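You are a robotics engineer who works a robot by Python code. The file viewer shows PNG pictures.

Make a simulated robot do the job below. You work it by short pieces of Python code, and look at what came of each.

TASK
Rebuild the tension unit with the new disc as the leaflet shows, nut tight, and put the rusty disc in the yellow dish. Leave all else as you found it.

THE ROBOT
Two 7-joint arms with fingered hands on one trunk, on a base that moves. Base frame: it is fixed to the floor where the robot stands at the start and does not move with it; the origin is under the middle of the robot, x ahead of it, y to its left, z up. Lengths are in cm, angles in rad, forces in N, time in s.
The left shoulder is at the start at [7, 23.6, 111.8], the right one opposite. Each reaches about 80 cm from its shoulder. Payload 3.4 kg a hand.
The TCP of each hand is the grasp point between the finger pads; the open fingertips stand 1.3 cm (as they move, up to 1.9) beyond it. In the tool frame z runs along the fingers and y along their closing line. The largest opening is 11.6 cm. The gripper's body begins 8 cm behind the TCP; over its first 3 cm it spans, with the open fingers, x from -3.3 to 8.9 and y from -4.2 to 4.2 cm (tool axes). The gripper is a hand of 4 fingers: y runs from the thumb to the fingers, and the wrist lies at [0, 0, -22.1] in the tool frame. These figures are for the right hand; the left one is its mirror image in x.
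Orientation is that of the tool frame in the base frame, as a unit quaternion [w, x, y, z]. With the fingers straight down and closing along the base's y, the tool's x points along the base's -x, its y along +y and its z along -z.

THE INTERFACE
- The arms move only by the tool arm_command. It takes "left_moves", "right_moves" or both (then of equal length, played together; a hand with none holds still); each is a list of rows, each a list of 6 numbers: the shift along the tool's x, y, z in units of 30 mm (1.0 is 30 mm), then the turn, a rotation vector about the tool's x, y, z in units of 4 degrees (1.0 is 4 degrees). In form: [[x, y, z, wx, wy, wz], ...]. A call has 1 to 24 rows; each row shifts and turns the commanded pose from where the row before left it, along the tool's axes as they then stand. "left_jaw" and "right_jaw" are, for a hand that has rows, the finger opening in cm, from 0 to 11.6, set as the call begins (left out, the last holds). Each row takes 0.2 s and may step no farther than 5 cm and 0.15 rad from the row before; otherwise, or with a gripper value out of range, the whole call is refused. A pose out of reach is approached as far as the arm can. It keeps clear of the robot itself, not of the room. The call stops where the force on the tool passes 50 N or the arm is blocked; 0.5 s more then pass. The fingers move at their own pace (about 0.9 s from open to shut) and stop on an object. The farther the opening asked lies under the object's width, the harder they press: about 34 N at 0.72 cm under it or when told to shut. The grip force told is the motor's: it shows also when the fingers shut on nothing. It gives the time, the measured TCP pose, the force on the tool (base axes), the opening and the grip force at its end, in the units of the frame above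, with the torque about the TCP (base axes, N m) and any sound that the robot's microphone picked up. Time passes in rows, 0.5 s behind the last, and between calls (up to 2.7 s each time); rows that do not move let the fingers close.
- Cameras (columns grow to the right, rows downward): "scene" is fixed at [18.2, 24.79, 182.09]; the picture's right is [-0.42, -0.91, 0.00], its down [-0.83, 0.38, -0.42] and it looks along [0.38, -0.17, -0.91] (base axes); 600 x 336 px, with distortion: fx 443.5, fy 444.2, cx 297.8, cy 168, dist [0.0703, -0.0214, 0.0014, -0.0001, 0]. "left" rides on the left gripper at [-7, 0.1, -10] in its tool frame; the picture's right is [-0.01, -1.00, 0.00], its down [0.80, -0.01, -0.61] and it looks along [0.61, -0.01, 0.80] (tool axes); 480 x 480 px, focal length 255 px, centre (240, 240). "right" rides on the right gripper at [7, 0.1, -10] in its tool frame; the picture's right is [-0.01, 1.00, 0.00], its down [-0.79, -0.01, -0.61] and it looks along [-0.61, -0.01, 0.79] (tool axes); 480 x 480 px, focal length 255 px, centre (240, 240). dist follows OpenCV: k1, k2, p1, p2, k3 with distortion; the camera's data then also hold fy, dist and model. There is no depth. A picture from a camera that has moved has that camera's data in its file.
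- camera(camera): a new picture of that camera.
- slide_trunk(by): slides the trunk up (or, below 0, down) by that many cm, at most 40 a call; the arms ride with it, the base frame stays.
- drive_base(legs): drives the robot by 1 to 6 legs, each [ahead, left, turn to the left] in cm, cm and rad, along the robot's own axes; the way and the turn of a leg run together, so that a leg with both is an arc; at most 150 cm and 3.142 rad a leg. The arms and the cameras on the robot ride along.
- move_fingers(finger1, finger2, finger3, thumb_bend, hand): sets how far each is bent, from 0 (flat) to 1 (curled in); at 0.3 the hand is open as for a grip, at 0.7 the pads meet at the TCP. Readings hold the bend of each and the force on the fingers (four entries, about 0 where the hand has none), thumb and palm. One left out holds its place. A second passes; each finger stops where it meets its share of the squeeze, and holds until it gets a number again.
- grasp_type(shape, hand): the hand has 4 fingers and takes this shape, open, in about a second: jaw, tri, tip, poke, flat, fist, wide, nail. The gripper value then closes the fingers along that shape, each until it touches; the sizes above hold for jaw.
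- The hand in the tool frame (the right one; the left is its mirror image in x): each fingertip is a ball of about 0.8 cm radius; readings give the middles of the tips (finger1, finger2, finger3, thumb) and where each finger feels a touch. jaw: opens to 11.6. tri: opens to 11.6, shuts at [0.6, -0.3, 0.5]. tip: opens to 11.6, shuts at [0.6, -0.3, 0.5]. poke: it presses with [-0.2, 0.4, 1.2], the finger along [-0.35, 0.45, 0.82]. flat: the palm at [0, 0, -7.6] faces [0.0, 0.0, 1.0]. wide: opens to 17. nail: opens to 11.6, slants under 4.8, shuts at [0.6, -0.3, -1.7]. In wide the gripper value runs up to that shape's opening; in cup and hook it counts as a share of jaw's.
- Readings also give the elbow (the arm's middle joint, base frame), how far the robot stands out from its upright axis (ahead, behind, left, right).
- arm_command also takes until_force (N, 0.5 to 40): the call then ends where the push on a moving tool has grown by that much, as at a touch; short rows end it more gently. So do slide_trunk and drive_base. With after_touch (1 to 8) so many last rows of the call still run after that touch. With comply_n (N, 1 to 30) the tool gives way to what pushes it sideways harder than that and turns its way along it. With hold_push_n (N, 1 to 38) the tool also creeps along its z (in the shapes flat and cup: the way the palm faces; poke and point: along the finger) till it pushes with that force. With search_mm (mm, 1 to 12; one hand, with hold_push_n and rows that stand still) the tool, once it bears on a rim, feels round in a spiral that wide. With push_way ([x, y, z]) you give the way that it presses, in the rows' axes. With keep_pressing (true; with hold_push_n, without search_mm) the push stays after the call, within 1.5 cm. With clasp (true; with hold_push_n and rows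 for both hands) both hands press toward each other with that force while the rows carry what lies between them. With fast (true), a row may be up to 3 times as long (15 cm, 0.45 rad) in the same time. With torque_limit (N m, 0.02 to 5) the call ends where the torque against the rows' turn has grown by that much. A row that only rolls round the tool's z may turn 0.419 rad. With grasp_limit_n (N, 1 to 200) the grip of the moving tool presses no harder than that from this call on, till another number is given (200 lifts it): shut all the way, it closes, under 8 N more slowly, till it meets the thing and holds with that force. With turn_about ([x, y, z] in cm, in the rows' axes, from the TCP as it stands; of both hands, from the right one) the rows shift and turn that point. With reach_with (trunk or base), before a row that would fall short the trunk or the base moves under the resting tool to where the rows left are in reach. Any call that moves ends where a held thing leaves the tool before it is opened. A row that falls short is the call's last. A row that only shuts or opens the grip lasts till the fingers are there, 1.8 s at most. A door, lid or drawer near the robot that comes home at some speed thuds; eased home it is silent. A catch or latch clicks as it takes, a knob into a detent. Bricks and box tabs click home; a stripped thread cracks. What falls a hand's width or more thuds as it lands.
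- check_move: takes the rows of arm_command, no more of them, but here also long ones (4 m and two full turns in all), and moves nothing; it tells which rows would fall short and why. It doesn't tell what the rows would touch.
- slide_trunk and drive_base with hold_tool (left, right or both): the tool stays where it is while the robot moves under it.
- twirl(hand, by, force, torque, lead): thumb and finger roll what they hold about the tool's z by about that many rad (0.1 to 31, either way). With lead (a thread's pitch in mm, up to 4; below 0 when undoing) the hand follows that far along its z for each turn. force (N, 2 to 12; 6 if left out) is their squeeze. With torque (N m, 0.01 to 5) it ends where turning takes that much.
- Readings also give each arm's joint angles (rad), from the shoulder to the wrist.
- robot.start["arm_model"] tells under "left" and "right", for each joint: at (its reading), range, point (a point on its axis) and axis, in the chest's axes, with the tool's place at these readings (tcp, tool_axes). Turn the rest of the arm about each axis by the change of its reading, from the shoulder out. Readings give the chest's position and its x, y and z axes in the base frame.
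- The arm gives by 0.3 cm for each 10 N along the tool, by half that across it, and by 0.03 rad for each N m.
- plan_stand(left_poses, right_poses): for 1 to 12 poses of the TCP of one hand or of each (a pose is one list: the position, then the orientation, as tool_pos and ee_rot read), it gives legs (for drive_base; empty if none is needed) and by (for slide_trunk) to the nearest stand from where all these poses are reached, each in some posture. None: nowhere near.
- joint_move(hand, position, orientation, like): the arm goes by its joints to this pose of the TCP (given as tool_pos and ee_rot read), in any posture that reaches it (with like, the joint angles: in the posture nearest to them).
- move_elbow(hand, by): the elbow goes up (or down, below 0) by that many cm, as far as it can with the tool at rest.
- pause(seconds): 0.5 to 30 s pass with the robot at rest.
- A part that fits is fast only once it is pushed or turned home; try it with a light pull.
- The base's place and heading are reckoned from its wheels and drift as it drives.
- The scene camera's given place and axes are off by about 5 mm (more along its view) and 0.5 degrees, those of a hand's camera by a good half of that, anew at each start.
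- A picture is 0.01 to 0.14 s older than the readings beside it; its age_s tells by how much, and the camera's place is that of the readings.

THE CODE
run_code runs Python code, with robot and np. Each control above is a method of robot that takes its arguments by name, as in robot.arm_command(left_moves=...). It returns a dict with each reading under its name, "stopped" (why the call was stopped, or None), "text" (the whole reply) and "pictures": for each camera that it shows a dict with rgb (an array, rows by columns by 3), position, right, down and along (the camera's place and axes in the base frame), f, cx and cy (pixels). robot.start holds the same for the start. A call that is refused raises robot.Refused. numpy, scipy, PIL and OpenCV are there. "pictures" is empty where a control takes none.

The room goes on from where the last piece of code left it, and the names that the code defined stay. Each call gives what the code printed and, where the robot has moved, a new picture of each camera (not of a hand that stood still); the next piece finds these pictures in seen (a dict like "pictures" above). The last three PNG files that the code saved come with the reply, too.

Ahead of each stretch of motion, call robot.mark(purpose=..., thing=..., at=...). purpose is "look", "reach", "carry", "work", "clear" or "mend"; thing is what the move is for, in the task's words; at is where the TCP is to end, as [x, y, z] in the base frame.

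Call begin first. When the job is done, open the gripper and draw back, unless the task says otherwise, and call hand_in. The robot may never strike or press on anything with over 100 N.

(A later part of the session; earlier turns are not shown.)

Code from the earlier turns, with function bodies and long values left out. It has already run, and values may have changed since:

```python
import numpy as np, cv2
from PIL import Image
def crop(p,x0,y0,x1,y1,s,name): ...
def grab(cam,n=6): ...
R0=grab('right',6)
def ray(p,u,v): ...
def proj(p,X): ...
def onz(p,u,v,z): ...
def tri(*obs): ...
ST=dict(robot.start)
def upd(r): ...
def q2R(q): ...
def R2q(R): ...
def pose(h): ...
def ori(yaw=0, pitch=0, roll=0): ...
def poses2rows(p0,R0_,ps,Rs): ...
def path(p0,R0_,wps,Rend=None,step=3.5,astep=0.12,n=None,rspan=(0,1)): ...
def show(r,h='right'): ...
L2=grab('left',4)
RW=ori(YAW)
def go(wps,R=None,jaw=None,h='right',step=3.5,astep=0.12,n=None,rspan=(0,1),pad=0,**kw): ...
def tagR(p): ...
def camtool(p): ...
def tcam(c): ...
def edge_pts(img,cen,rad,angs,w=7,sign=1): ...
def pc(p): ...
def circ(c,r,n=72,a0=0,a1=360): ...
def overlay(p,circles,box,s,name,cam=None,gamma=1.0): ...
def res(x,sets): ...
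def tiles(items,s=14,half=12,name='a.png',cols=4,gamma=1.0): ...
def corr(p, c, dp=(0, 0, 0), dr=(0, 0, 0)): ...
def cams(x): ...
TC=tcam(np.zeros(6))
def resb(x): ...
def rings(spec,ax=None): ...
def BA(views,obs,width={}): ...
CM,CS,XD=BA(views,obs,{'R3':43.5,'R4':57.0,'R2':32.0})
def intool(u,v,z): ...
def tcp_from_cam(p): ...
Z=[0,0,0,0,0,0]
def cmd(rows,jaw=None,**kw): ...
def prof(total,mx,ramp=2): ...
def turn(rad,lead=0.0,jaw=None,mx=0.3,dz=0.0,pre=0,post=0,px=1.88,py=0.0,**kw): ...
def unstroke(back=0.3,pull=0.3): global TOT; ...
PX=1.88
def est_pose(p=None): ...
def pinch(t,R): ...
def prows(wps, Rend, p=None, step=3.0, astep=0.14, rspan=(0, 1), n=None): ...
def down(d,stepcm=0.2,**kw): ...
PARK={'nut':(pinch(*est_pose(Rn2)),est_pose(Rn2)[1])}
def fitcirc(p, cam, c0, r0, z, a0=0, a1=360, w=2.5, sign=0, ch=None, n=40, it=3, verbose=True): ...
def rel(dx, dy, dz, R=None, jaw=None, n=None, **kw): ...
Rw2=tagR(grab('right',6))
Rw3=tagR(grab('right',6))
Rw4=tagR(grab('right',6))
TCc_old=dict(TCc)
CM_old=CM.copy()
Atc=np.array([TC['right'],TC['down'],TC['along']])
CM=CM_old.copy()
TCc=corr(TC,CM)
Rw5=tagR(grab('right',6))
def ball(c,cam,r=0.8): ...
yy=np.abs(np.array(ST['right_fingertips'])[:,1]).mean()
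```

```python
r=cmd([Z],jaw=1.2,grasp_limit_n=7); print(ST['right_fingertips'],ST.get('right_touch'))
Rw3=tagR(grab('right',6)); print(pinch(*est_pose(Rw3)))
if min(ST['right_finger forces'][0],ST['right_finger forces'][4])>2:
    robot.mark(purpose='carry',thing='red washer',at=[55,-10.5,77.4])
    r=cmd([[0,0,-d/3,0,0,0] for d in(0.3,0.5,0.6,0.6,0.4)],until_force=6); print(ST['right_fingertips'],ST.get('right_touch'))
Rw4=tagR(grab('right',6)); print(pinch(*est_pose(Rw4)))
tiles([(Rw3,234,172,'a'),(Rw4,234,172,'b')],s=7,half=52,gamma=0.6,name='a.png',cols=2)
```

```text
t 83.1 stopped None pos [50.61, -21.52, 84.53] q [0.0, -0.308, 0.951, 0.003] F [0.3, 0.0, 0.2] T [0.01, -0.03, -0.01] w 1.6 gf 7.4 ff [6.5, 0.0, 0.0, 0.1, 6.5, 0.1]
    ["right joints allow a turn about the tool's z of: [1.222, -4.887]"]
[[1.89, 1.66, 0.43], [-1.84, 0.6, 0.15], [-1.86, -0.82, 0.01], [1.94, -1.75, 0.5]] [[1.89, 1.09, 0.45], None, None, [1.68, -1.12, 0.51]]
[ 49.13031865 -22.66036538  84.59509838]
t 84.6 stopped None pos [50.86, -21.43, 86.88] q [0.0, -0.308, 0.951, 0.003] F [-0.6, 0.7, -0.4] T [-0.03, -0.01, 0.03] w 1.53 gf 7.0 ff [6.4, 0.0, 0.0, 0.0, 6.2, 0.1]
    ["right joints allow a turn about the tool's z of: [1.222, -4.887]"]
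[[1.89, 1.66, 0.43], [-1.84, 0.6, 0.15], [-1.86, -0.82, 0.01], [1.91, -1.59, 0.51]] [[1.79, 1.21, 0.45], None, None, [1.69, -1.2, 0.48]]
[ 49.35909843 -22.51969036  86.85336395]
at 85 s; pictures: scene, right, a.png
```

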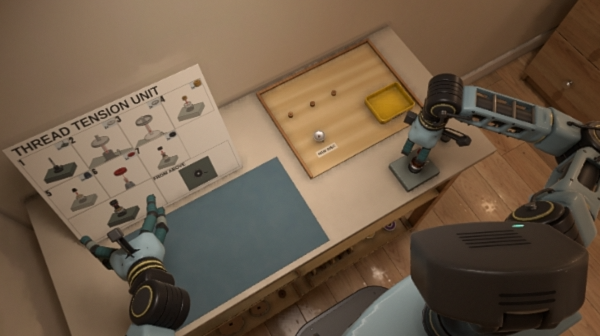

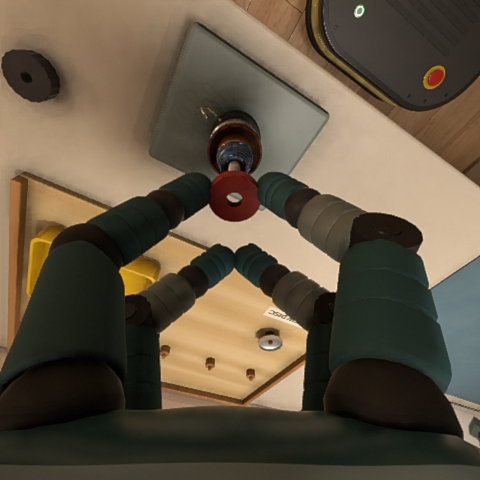

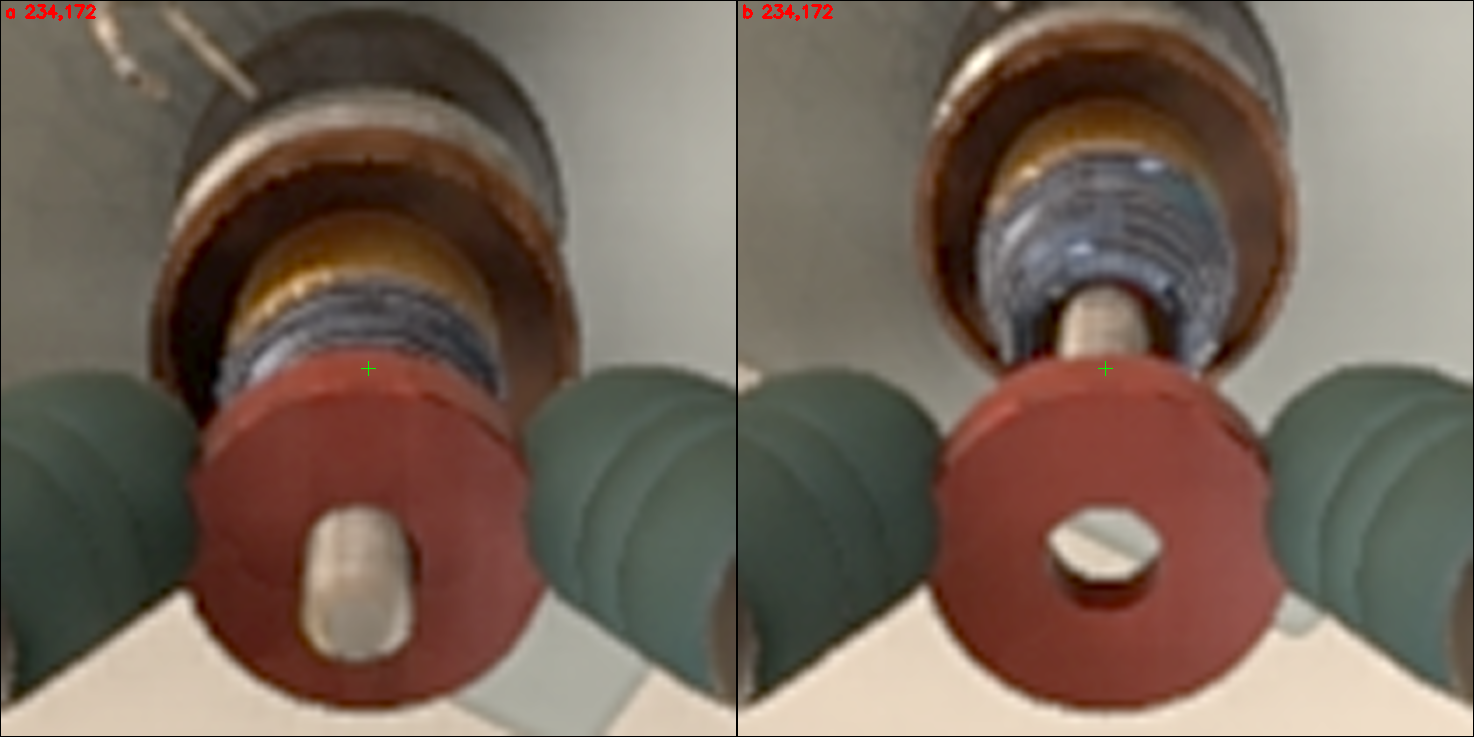

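```python
WP=np.array([52.0,-0.5]); GP=np.array([48.0,-6.5]); SP=np.array([52.5,-11.5])
rows=prows([[49.7,-19.5,87.2],[51.6,-3.5,82.5],[WP[0],WP[1],78.2]],RW,p=Rw4)
robot.mark(purpose='carry',thing='red washer',at=[53.5,0.6,77.3])
r=cmd(rows)
r=down(1.6,0.2,until_force=2.0)
Rw6=tagR(grab('right',4)); print(pinch(*est_pose(Rw6)),ST['right_fingertips'],ST.get('right_touch'))
tiles([(Rw4,234,190,'a'),(Rw6,234,190,'b')],s=7,half=52,gamma=0.6,name='a.png',cols=2)
```

```text
t 87.9 stopped None pos [53.16, 0.61, 78.28] q [0.0, -0.308, 0.951, 0.003] F [0.1, -0.2, 0.2] T [0.01, 0.02, 0.03] w 1.52 gf 7.6 ff [6.4, 0.0, 0.0, 0.0, 6.0, 0.0]
    ["right joints allow a turn about the tool's z of: [1.047, -5.236]"]
t 89.9 stopped stopped in row 7 (right hand): the force on the tool changed by as much as was asked; the commanded pose now lies on the row's line, as far along as the tool got pos [53.26, 0.65, 77.53] q [0.0, -0.308, 0.951, 0.002] F [-0.1, -0.3, 1.9] T [-0.02, 0.0, -0.05] w 1.53 gf 7.0 ff [6.6, 0.0, 0.0, 0.0, 8.0, 0.1]
    ["right joints allow a turn about the tool's z of: [1.047, -5.236]", "stopped in row 7 (right hand): the force on the tool changed by as much as was asked; the commanded pose now lies on the row's line, as far along as the tool got"]
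[51.78192769 -0.4619699  77.42731181] [[1.89, 1.66, 0.43], [-1.84, 0.6, 0.15], [-1.86, -0.82, 0.01], [1.91, -1.59, 0.51]] [[1.82, 1.25, 0.4], None, None, [1.64, -1.26, 0.58]]
at 90 s; pictures: scene, right, a.png
```

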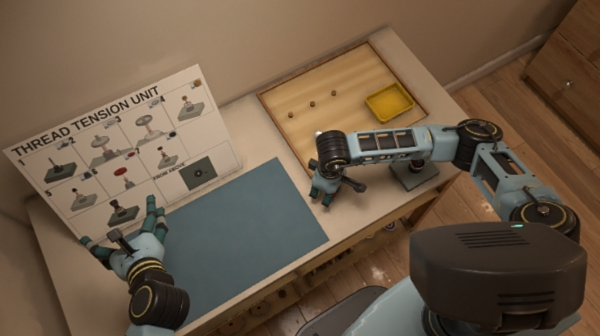

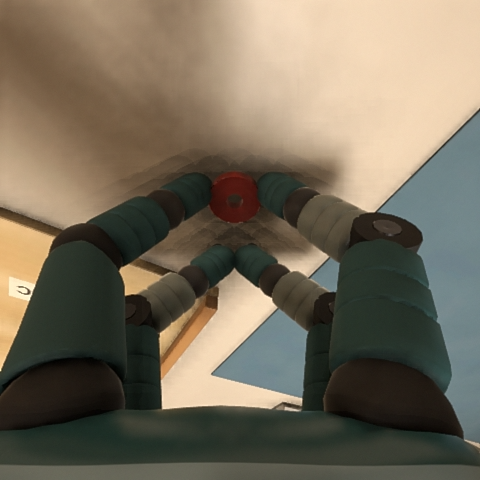

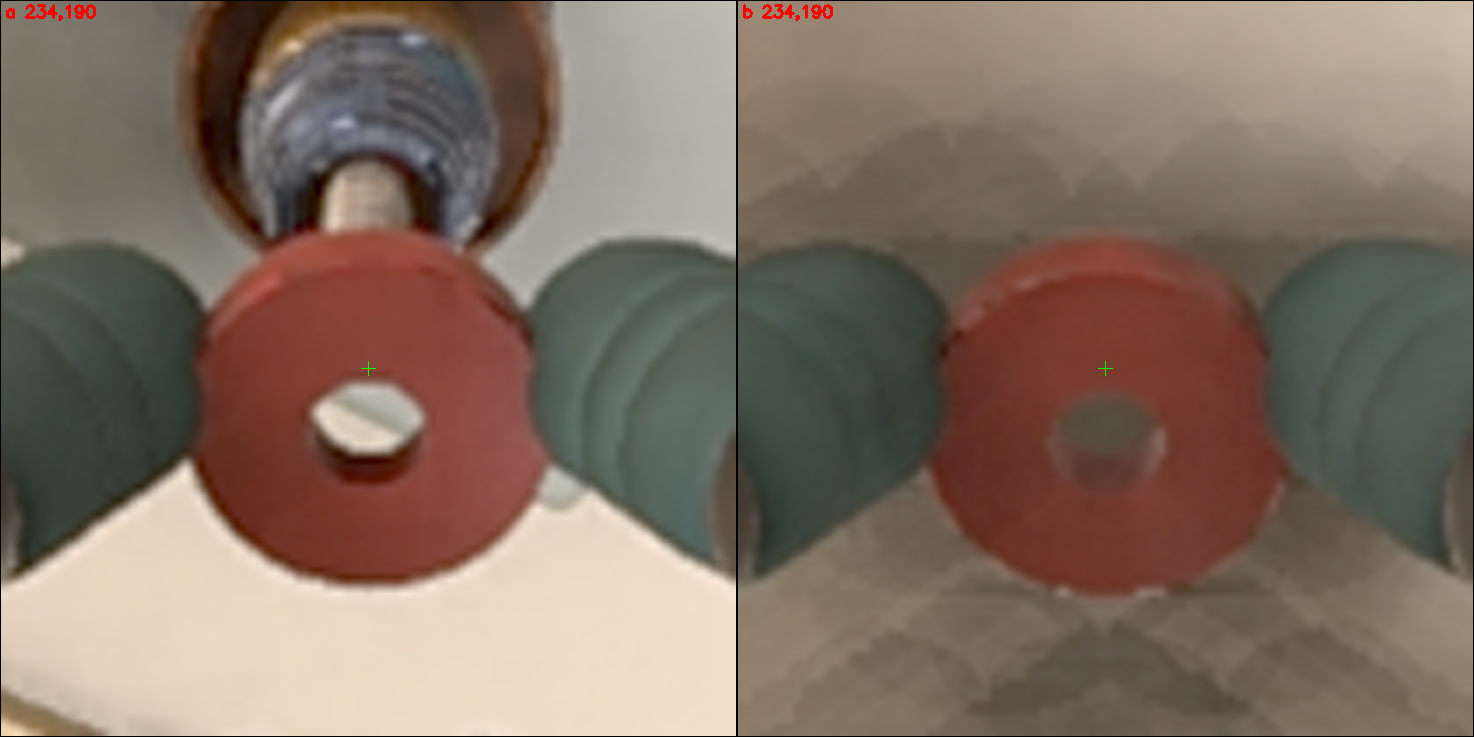

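```python
CM=CM_old.copy(); CM[:3]+=Atc@np.array([-0.14,0,0.35]); TCc=corr(TC,CM)
print(proj(TCc,[[1.88,0,0.25],[1.88,0,0.47]]))
robot.mark(purpose='clear',thing='red washer',at=[53.3,0.6,77.6])
r=cmd([Z,[0,0,-0.04,0,0,0]],jaw=3.0)
Rw7=tagR(grab('right',4)); print(pinch(*est_pose(Rw7)))
tw,Rw_=est_pose(Rw7)
c,rr=fitcirc(Rw7,TCc,intool(234,190,0.85),1.12,0.85,110,250,ch=[-1,1,1],w=6)
overlay(Rw7,[circ(c,rr)],(175,130,295,240),8,'a.png',cam=TCc,gamma=0.6);
```

```text
[[232.87086685 191.74222968]
 [232.98721085 189.38579315]]
t 91.4 stopped None pos [53.18, 0.77, 77.46] q [0.0, -0.308, 0.951, 0.003] F [-0.1, -0.2, -0.3] T [0.0, 0.0, -0.01] w 3.21 gf 0.1 ff [0.1, 0.0, 0.1, 0.0, 0.0, 0.0]
    ["right joints allow a turn about the tool's z of: [1.047, -5.236]"]
[51.67751303 -0.33702597 77.49843139]
circle z 0.85 c [ 1.635 -0.009] r 1.137 rms 0.01
at 91 s; pictures: scene, right, a.png
```

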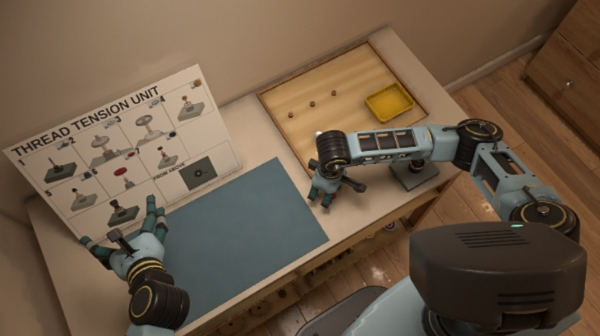

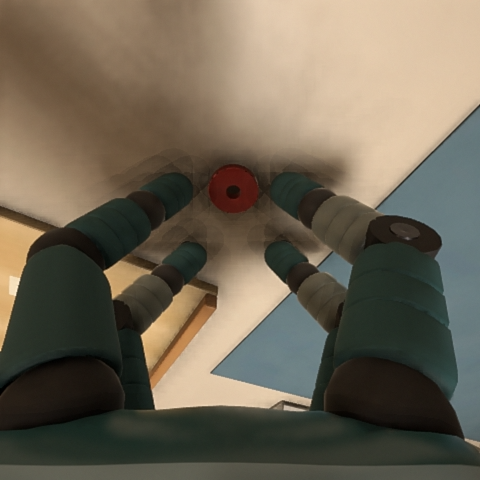

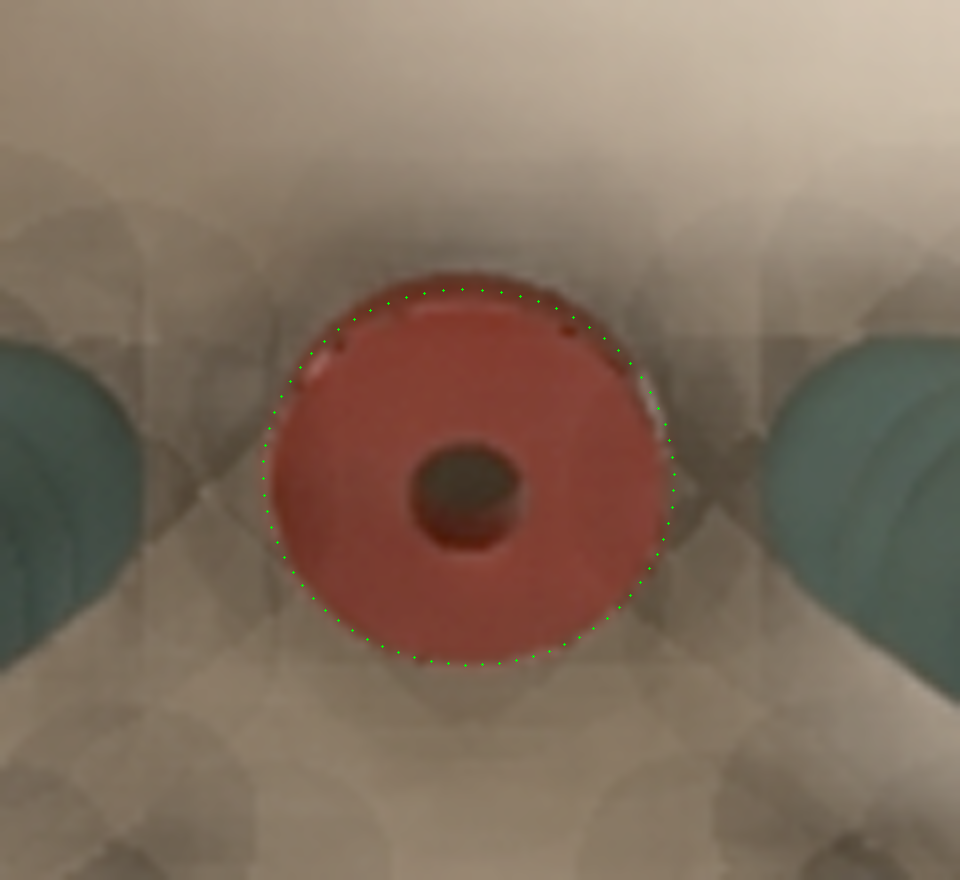

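```python
PARK['washer']=(tw+Rw_.apply(intool(232.9,191.6,0.85)),Rw_); print(PARK['washer'][0])
AXP=np.array([49.29,-22.55])
def shifted(cam,d):
    q=dict(cam); q['position']=np.array(cam['position'])+d; return q
spec=[(83.9,0.72),(82.5,1.0),(81.65,1.56),(81.25,1.56),(78.05,1.56)]
a=overlay(R0,rings([(83.9,0.72),(82.5,1.0),(82.4,1.05),(81.75,1.56),(81.35,1.56)],XD['nut'][:2]),(302,232,348,282),18,None,cam=shifted(CS['R0'],[0,0,-0.35]),gamma=0.6)
t4,R4_=est_pose(Rw4) if False else (None,None)
tp4=(Rw4['tp']+tcp_from_cam(Rw4)[0])/2; print(tp4,Rw4['tR'].inv().apply(np.r_[AXP,83.9]-tp4))
b=overlay(Rw4,[circ([1.95,0.0,tp4[2]-z],r,50) for z,r in[(83.9,0.72),(82.5,1.0),(81.75,1.56),(78.05,1.56)]],(200,108,270,183),12,None,cam=TCc,gamma=0.6)
Image.fromarray(np.hstack([a,b])).save('a.png')
crop(L2,165,95,255,170,12,'b.png')
```

```text
[51.92596717 -0.17775374 76.64863953]
[ 50.88176309 -21.41702136  86.85702395] [ 1.95920942e+00 -1.57156478e-03  2.95344492e+00]
at 91 s; pictures: a.png, b.png
```

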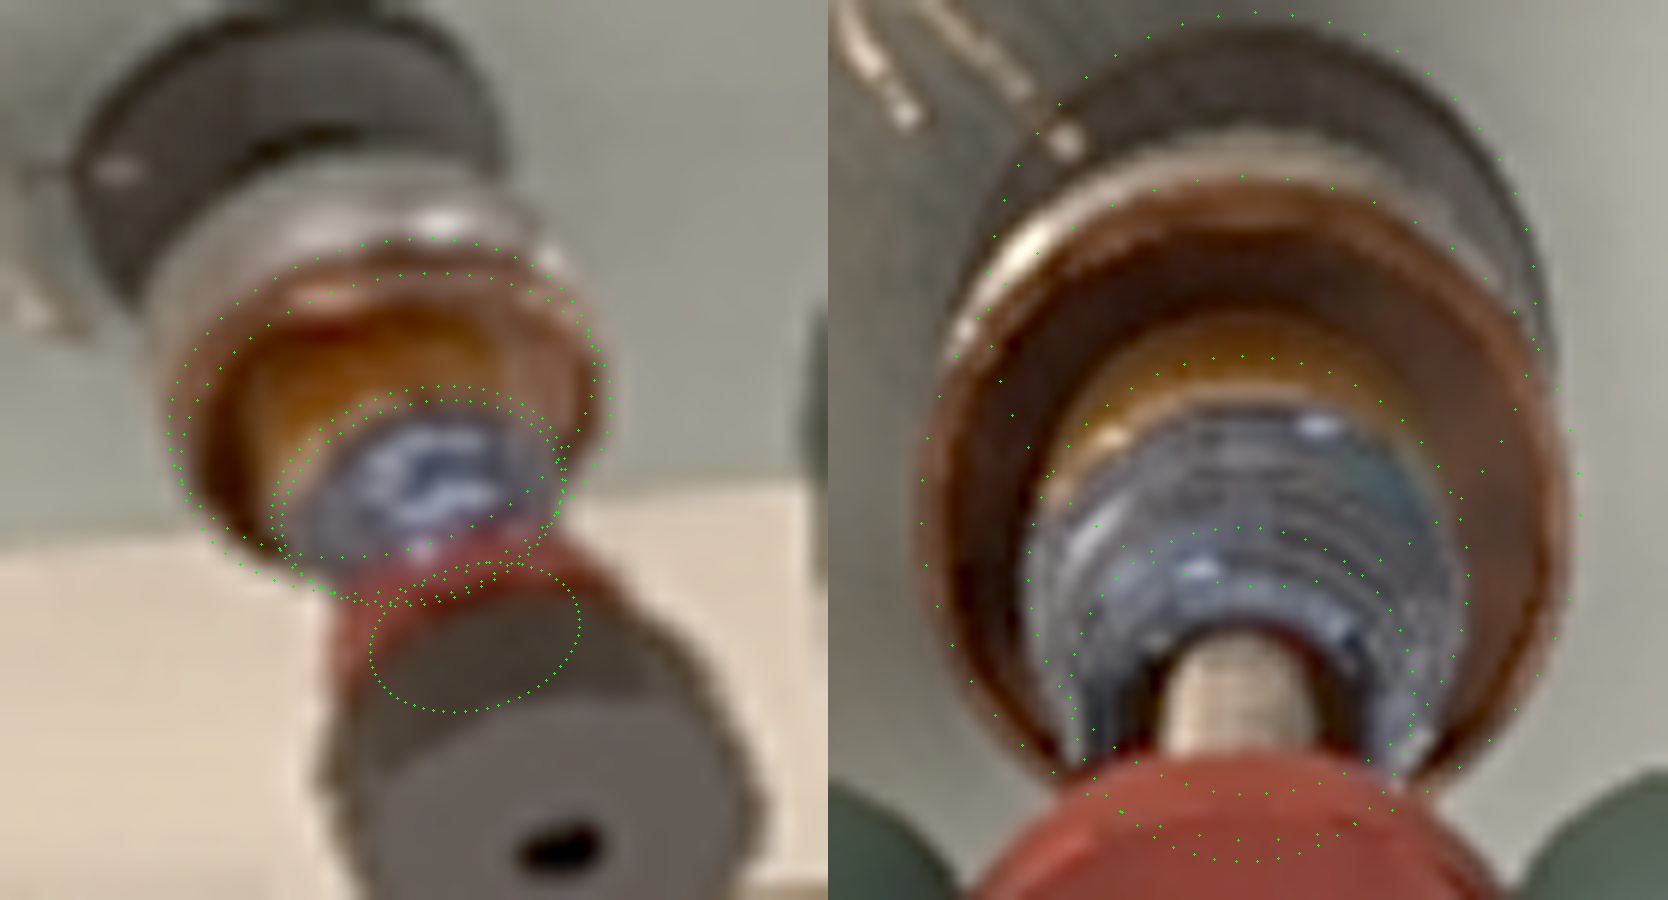

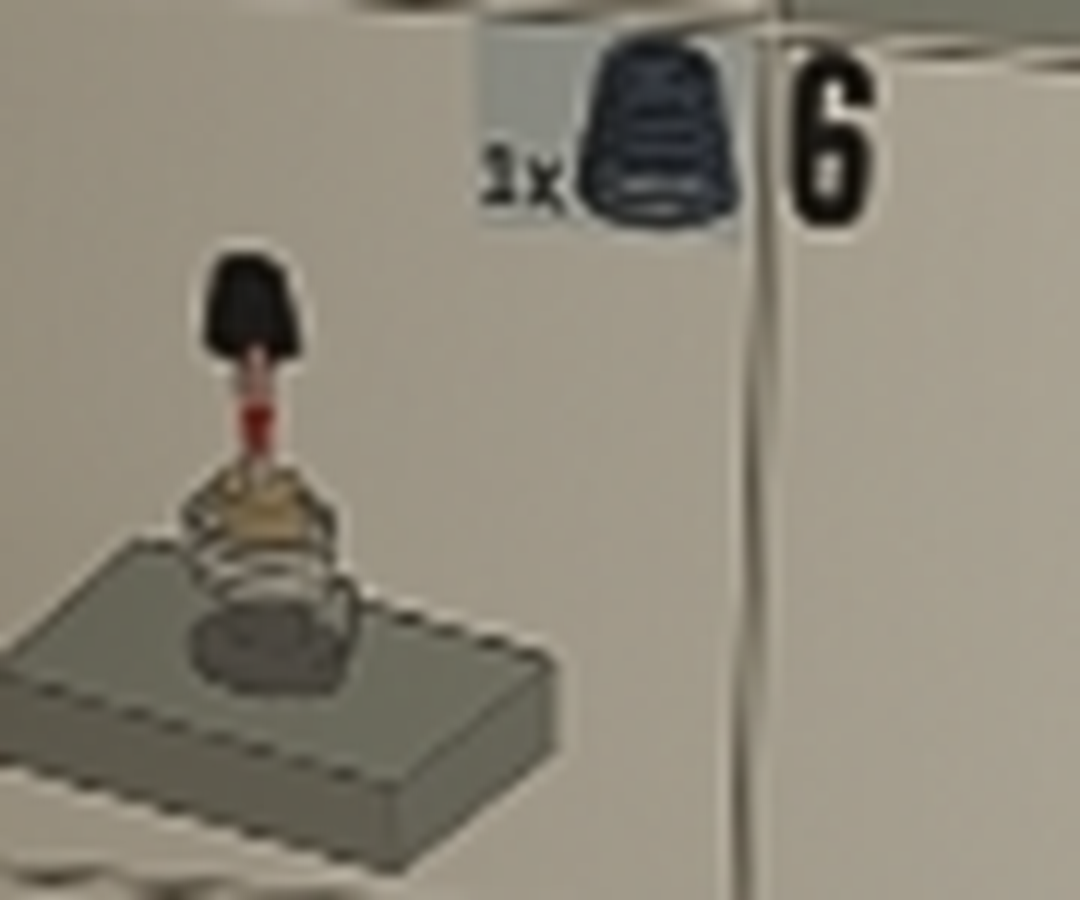

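```python
q=pinch(*est_pose(Rw7))
robot.mark(purpose='reach',thing='spring',at=[50.8,-21.45,83.85])
rows=prows([q+[0,0,2.0],[51,-6,85],[49.5,-20,88.2],[AXP[0]+0.05,AXP[1],86.8]],RW,p=Rw7)
r=cmd(rows,jaw=2.8)
Rg=tagR(grab('right',6)); print(pinch(*est_pose(Rg)))
overlay(Rg,[],(195,115,275,205),13,'a.png',cam=TCc,gamma=0.6);
```

```text
t 94.7 stopped None pos [51.0, -21.67, 86.8] q [0.003, -0.309, 0.951, 0.0] F [-0.1, -0.7, 0.0] T [0.0, 0.0, -0.01] w 2.65 gf 0.0 ff [0.0, 0.0, 0.0, 0.1, 0.0, 0.1]
    ["right joints allow a turn about the tool's z of: [1.047, -4.887]"]
[ 49.49670495 -22.80745298  86.78323697]
at 95 s; pictures: scene, right, a.png
```

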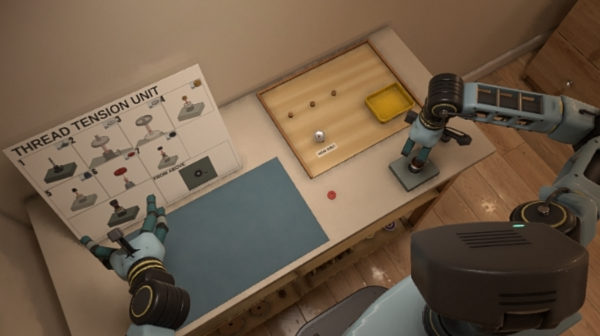

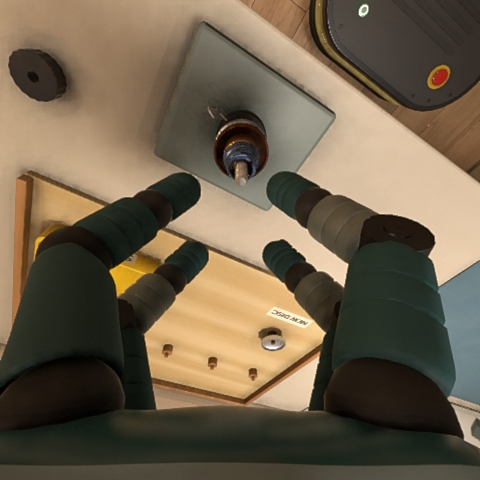

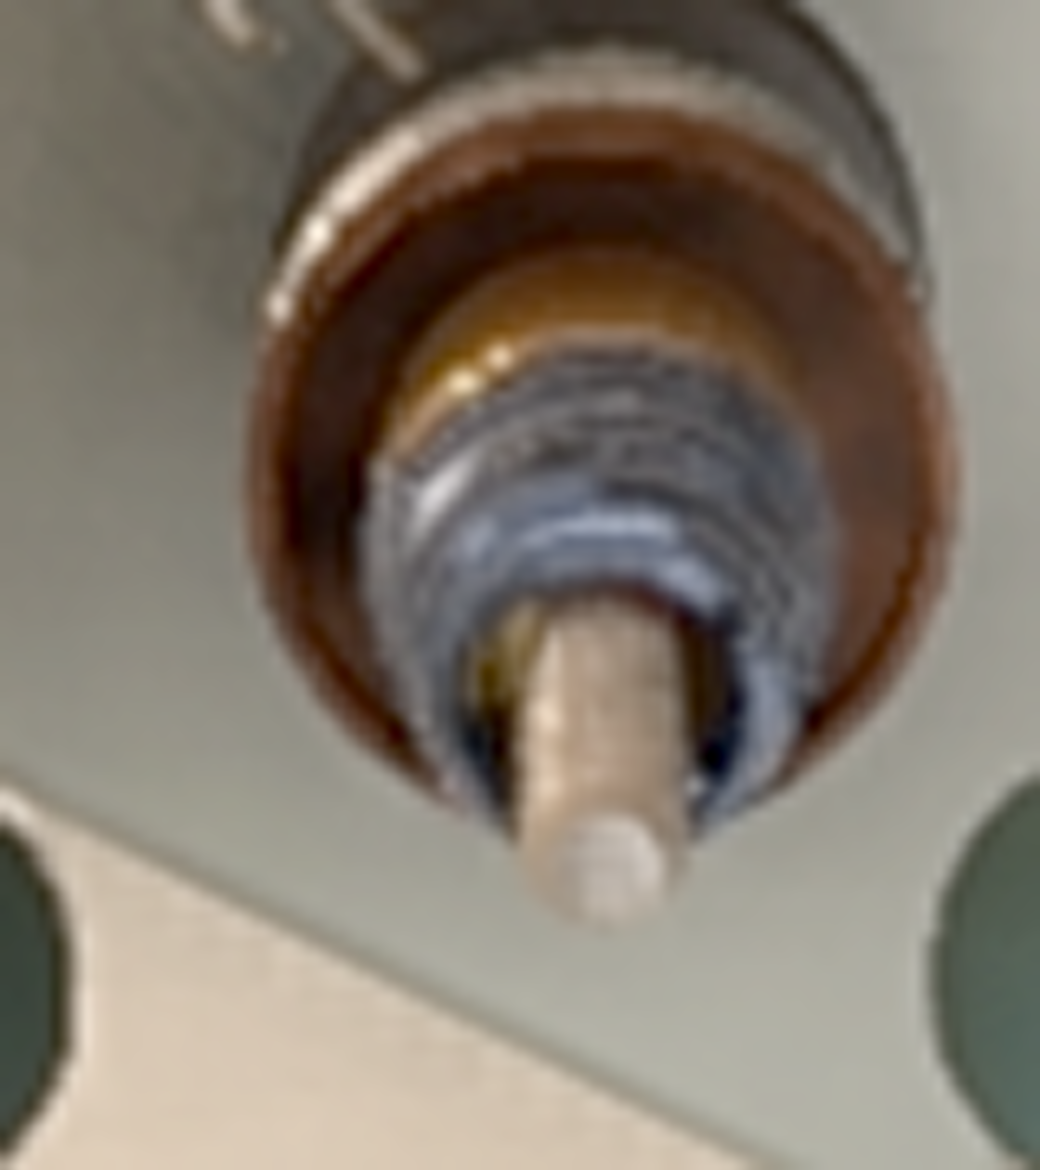

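```python
ZT=85.37
t,_=est_pose(Rg); c=intool(241.0,181.3,t[2]-ZT); print(c)
r=rel(c[0]-PX,c[1],t[2]-83.82,R=RW)
Rg2=tagR(grab('right',6)); t,_=est_pose(Rg2); print(pinch(*est_pose(Rg2)),ST['right_fingertips'])
overlay(Rg2,[circ([PX,0,t[2]-z],r_,50) for z,r_ in[(ZT,0.22),(83.9,0.72),(82.45,0.97)]],(180,130,290,240),10,'a.png',cam=TCc,gamma=0.6);
```

```text
[1.81326561 0.34343542 1.42164028]
t 95.8 stopped None pos [50.89, -21.31, 83.93] q [-0.002, -0.31, 0.951, -0.005] F [-0.5, -0.3, 0.0] T [0.02, -0.02, -0.01] w 2.65 gf 0.0 ff [0.1, 0.0, 0.0, 0.0, 0.1, 0.1]
    ["right joints allow a turn about the tool's z of: [1.047, -4.887]"]
[ 49.33606616 -22.47697637  83.97856271] [[1.91, 2.19, 0.5], [-1.89, 2.23, 0.48], [-1.98, -2.17, 0.52], [1.91, -2.17, 0.51]]
at 96 s; pictures: scene, right, a.png
```

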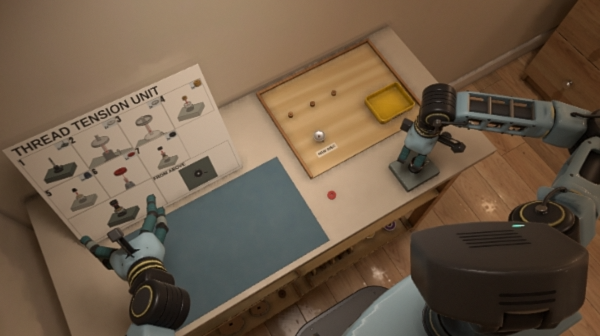

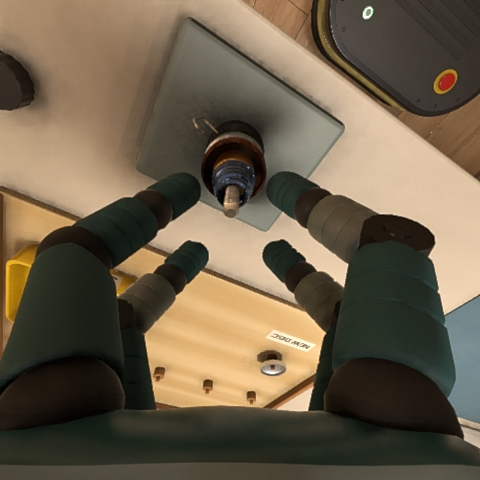

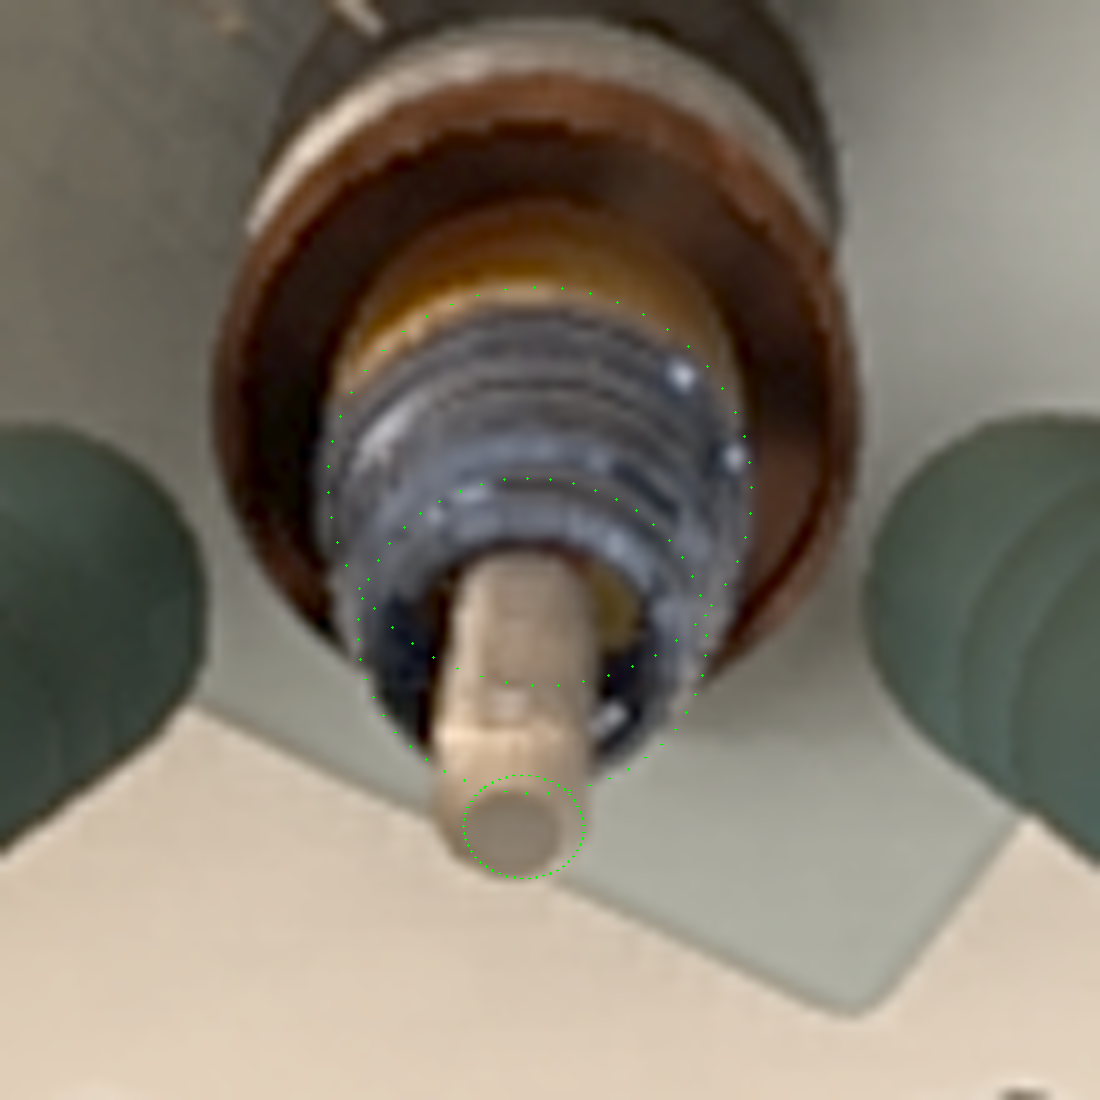

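```python
r=cmd([[0,0,0.04,0,0,0]]+[Z]*3,jaw=0.6,grasp_limit_n=6); print(ST['right_fingertips'],ST.get('right_touch'))
Rg3=tagR(grab('right',6)); print(pinch(*est_pose(Rg3)))
if min(ST['right_finger forces'][0],ST['right_finger forces'][4])>2:
    robot.mark(purpose='carry',thing='spring',at=[49.5,-5.4,77.6])
    r=cmd([[0.006*d,0,-d/3,0,0,0] for d in(0.3,0.5,0.7,0.8,0.8,0.6,0.3)],until_force=6); print(ST['right_fingertips'],ST.get('right_touch'))
Rg4=tagR(grab('right',6)); print(pinch(*est_pose(Rg4)))
tiles([(Rg3,234,172,'a'),(Rg4,234,172,'b')],s=7,half=52,gamma=0.6,name='a.png',cols=2)
```

```text
t 97.0 stopped None pos [50.8, -21.25, 83.84] q [-0.002, -0.31, 0.951, -0.005] F [-0.1, -0.4, -0.3] T [-0.01, -0.01, 0.0] w 0.95 gf 6.1 ff [5.3, 0.1, 0.0, 0.0, 5.9, 0.0]
    ["right joints allow a turn about the tool's z of: [1.047, -4.887]"]
[[1.92, 1.42, 0.35], [-1.87, 0.64, 0.2], [-1.95, -0.7, 0.19], [1.85, -1.25, 0.41]] [[1.76, 0.91, 0.53], None, None, [1.88, -0.76, 0.55]]
[ 49.35676564 -22.39052534  83.83007422]
t 99.5 stopped None pos [50.85, -21.25, 87.74] q [-0.001, -0.309, 0.951, -0.004] F [-0.7, 0.5, -0.2] T [-0.01, -0.02, 0.0] w 0.9 gf 5.6 ff [5.4, 0.0, 0.0, 0.1, 5.4, 0.1]
    ["right joints allow a turn about the tool's z of: [1.047, -4.887]"]
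[[1.92, 1.42, 0.35], [-1.92, 0.58, 0.29], [-1.87, -0.7, 0.27], [1.85, -1.25, 0.41]] [[1.8, 1.0, 0.52], None, None, [1.96, -0.87, 0.6]]
[ 49.35041903 -22.41804602  87.76496682]
at 99 s; pictures: scene, right, a.png
```

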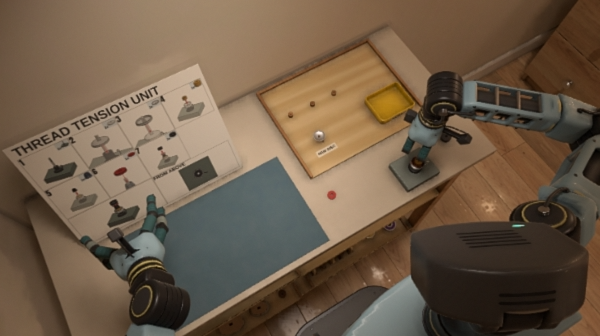

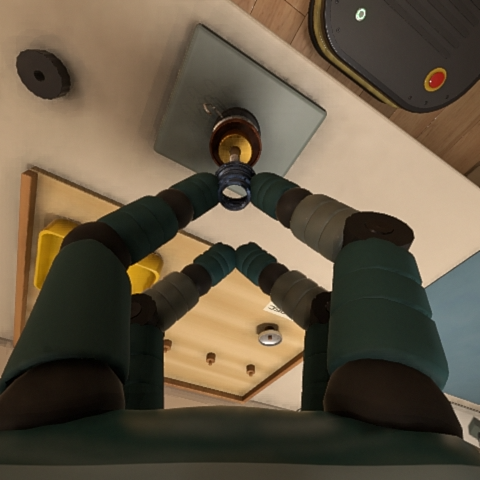

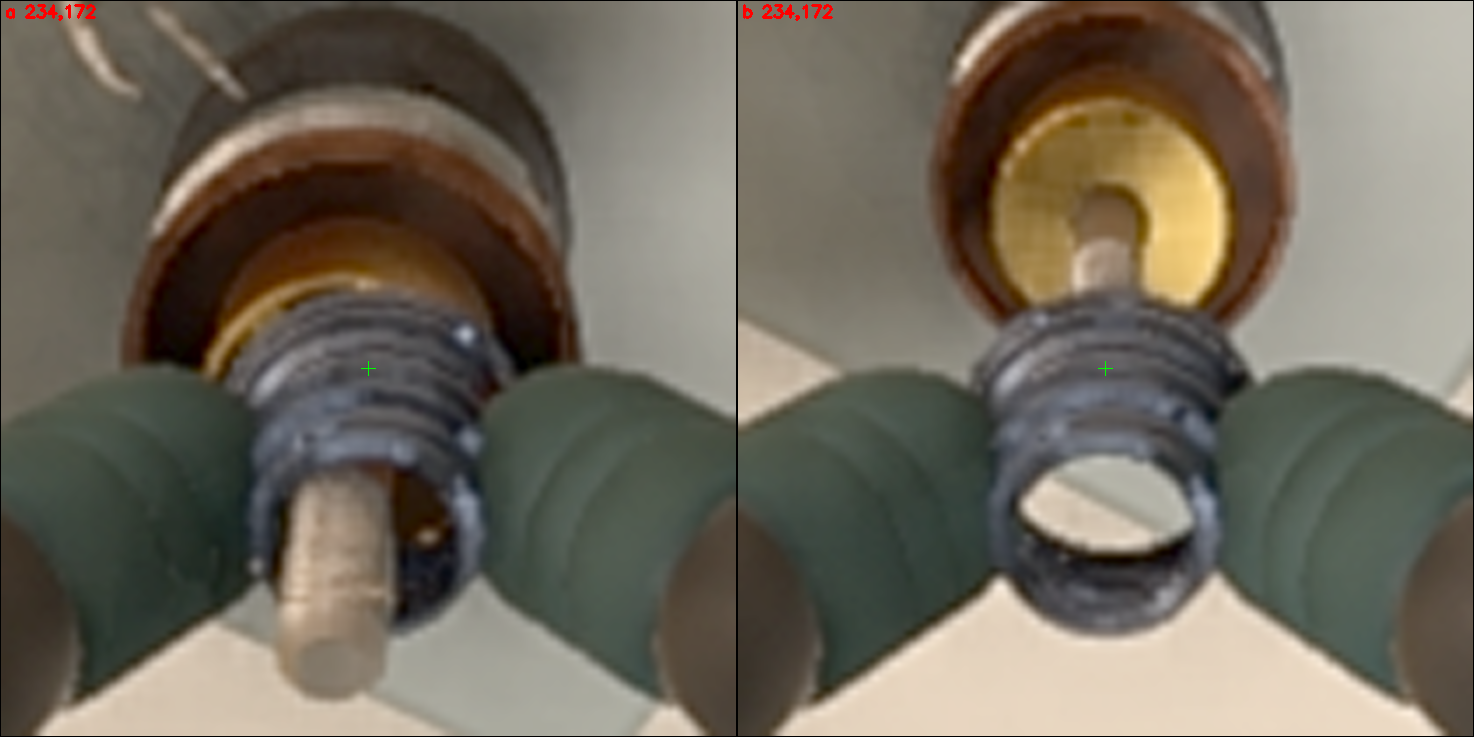

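```python
rows=prows([[49.2,-19.5,87.8],[48.3,-8.5,83],[GP[0]+0.2,GP[1],78.3]],RW,p=Rg4)
r=cmd(rows)
r=down(1.6,0.2,until_force=2.0)
Rg5=tagR(grab('right',4)); print(pinch(*est_pose(Rg5)),ST['right_fingertips'],ST.get('right_touch'))
tiles([(Rg4,234,190,'a'),(Rg5,234,190,'b')],s=7,half=52,gamma=0.6,name='a.png',cols=2)
```

```text
t 102.2 stopped None pos [49.67, -5.21, 78.42] q [-0.002, -0.309, 0.951, 0.002] F [-0.4, -0.2, 0.6] T [-0.02, 0.03, -0.01] w 0.89 gf 5.4 ff [5.2, 0.0, 0.0, 0.1, 5.2, 0.0]
    ["right joints allow a turn about the tool's z of: [0.873, -5.411]"]
t 104.1 stopped stopped in row 7 (right hand): the force on the tool changed by as much as was asked; the commanded pose now lies on the row's line, as far along as the tool got pos [49.66, -5.45, 77.44] q [-0.002, -0.309, 0.951, 0.002] F [-1.1, 0.1, 0.0] T [-0.04, 0.03, 0.02] w 0.93 gf 5.7 ff [6.2, 0.0, 0.0, 0.0, 5.7, 0.0]
    ["right joints allow a turn about the tool's z of: [1.047, -5.411]", "stopped in row 7 (right hand): the force on the tool changed by as much as was asked; the commanded pose now lies on the row's line, as far along as the tool got"]
[48.11336553 -6.55815574 77.43279653] [[1.92, 1.42, 0.35], [-1.92, 0.58, 0.29], [-1.87, -0.7, 0.27], [1.89, -1.11, 0.37]] [[1.84, 0.97, 0.56], None, None, [1.89, -0.72, 0.54]]
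at 104 s; pictures: scene, right, a.png
```

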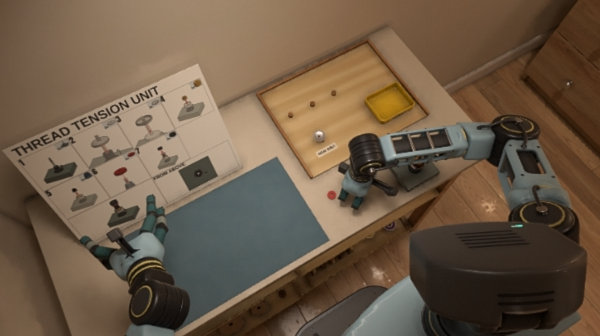

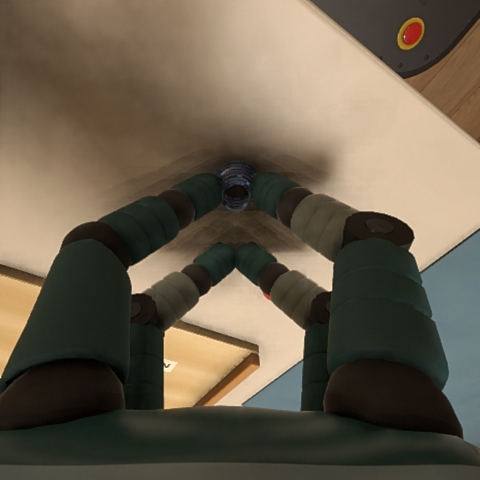

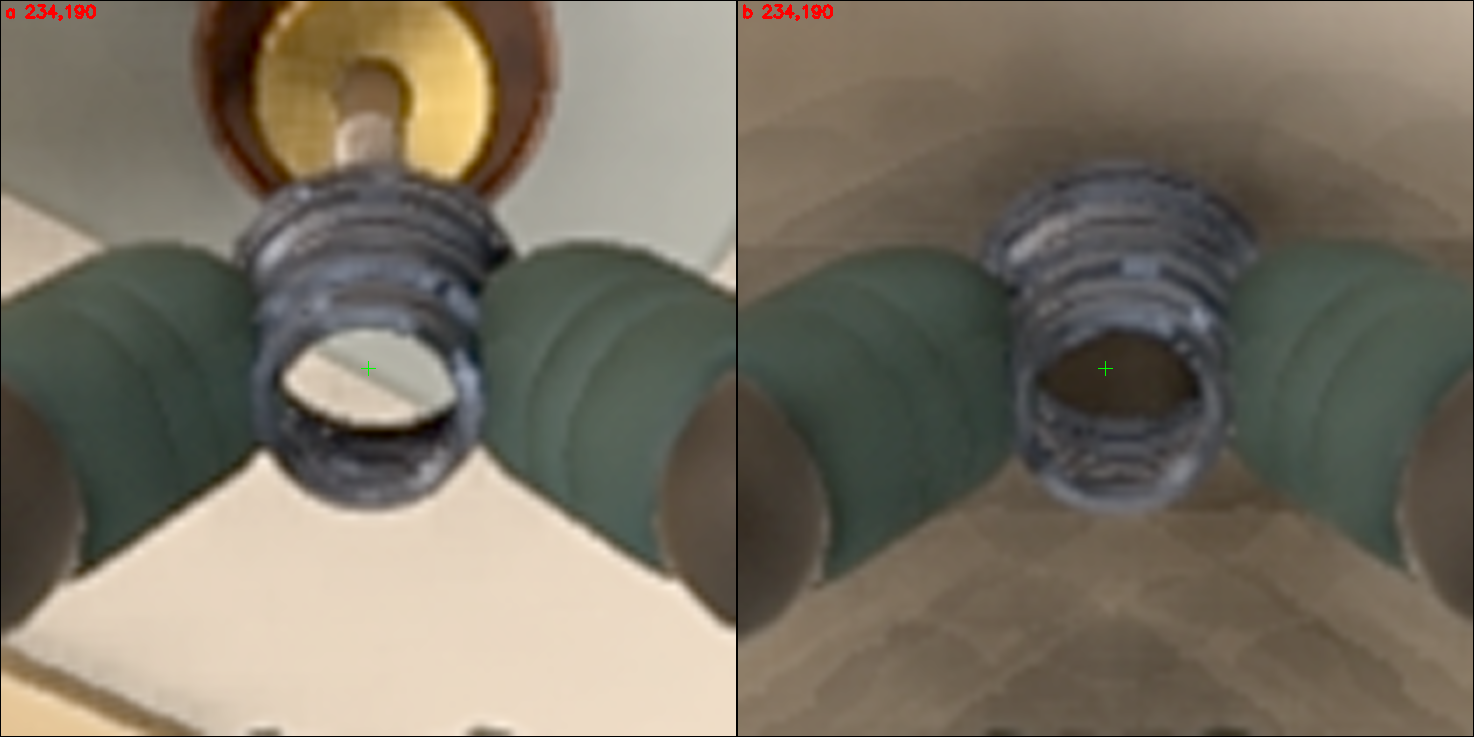

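```python
robot.mark(purpose='clear',thing='spring',at=[49.7,-5.4,80])
r=cmd([Z],jaw=2.8)
Rg6=tagR(grab('right',4)); q=pinch(*est_pose(Rg6)); print(q); PARK['spring']=(q,est_pose(Rg6)[1])
robot.mark(purpose='reach',thing='brass spacer',at=[50.8,-21.45,83])
rows=prows([q+[0,0,3.0],[48.4,-10,85.5],[49.2,-20.5,88.0],[AXP[0]-0.05,AXP[1]+0.15,86.6],[AXP[0]-0.05,AXP[1]+0.15,85.0]],RW,p=Rg6)
r=cmd(rows)
Rs=tagR(grab('right',8)); t,_=est_pose(Rs); print(pinch(*est_pose(Rs)))
tiles([(Rg6,234,190,'a')],s=7,half=52,gamma=0.6,name='b.png',cols=1)
overlay(Rs,[],(190,118,280,218),12,'a.png',cam=TCc,gamma=0.6);
```

```text
t 105.2 stopped None pos [49.65, -5.46, 77.43] q [-0.002, -0.309, 0.951, 0.002] F [-0.3, 0.4, -0.3] T [0.01, -0.04, 0.02] w 2.88 gf 0.0 ff [0.0, 0.0, 0.1, 0.0, 0.0, 0.0]
    ["right joints allow a turn about the tool's z of: [1.047, -5.411]"]
[48.10879682 -6.56683578 77.42043576]
t 108.4 stopped None pos [50.58, -21.05, 84.94] q [0.0, -0.309, 0.951, 0.004] F [-0.4, -0.4, 0.2] T [0.01, 0.01, -0.02] w 2.86 gf 0.0 ff [0.1, 0.0, 0.0, 0.0, 0.0, 0.0]
    ["right joints allow a turn about the tool's z of: [1.047, -4.887]"]
[ 49.08065864 -22.25857755  84.89604466]
at 108 s; pictures: scene, right, b.png, a.png
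```

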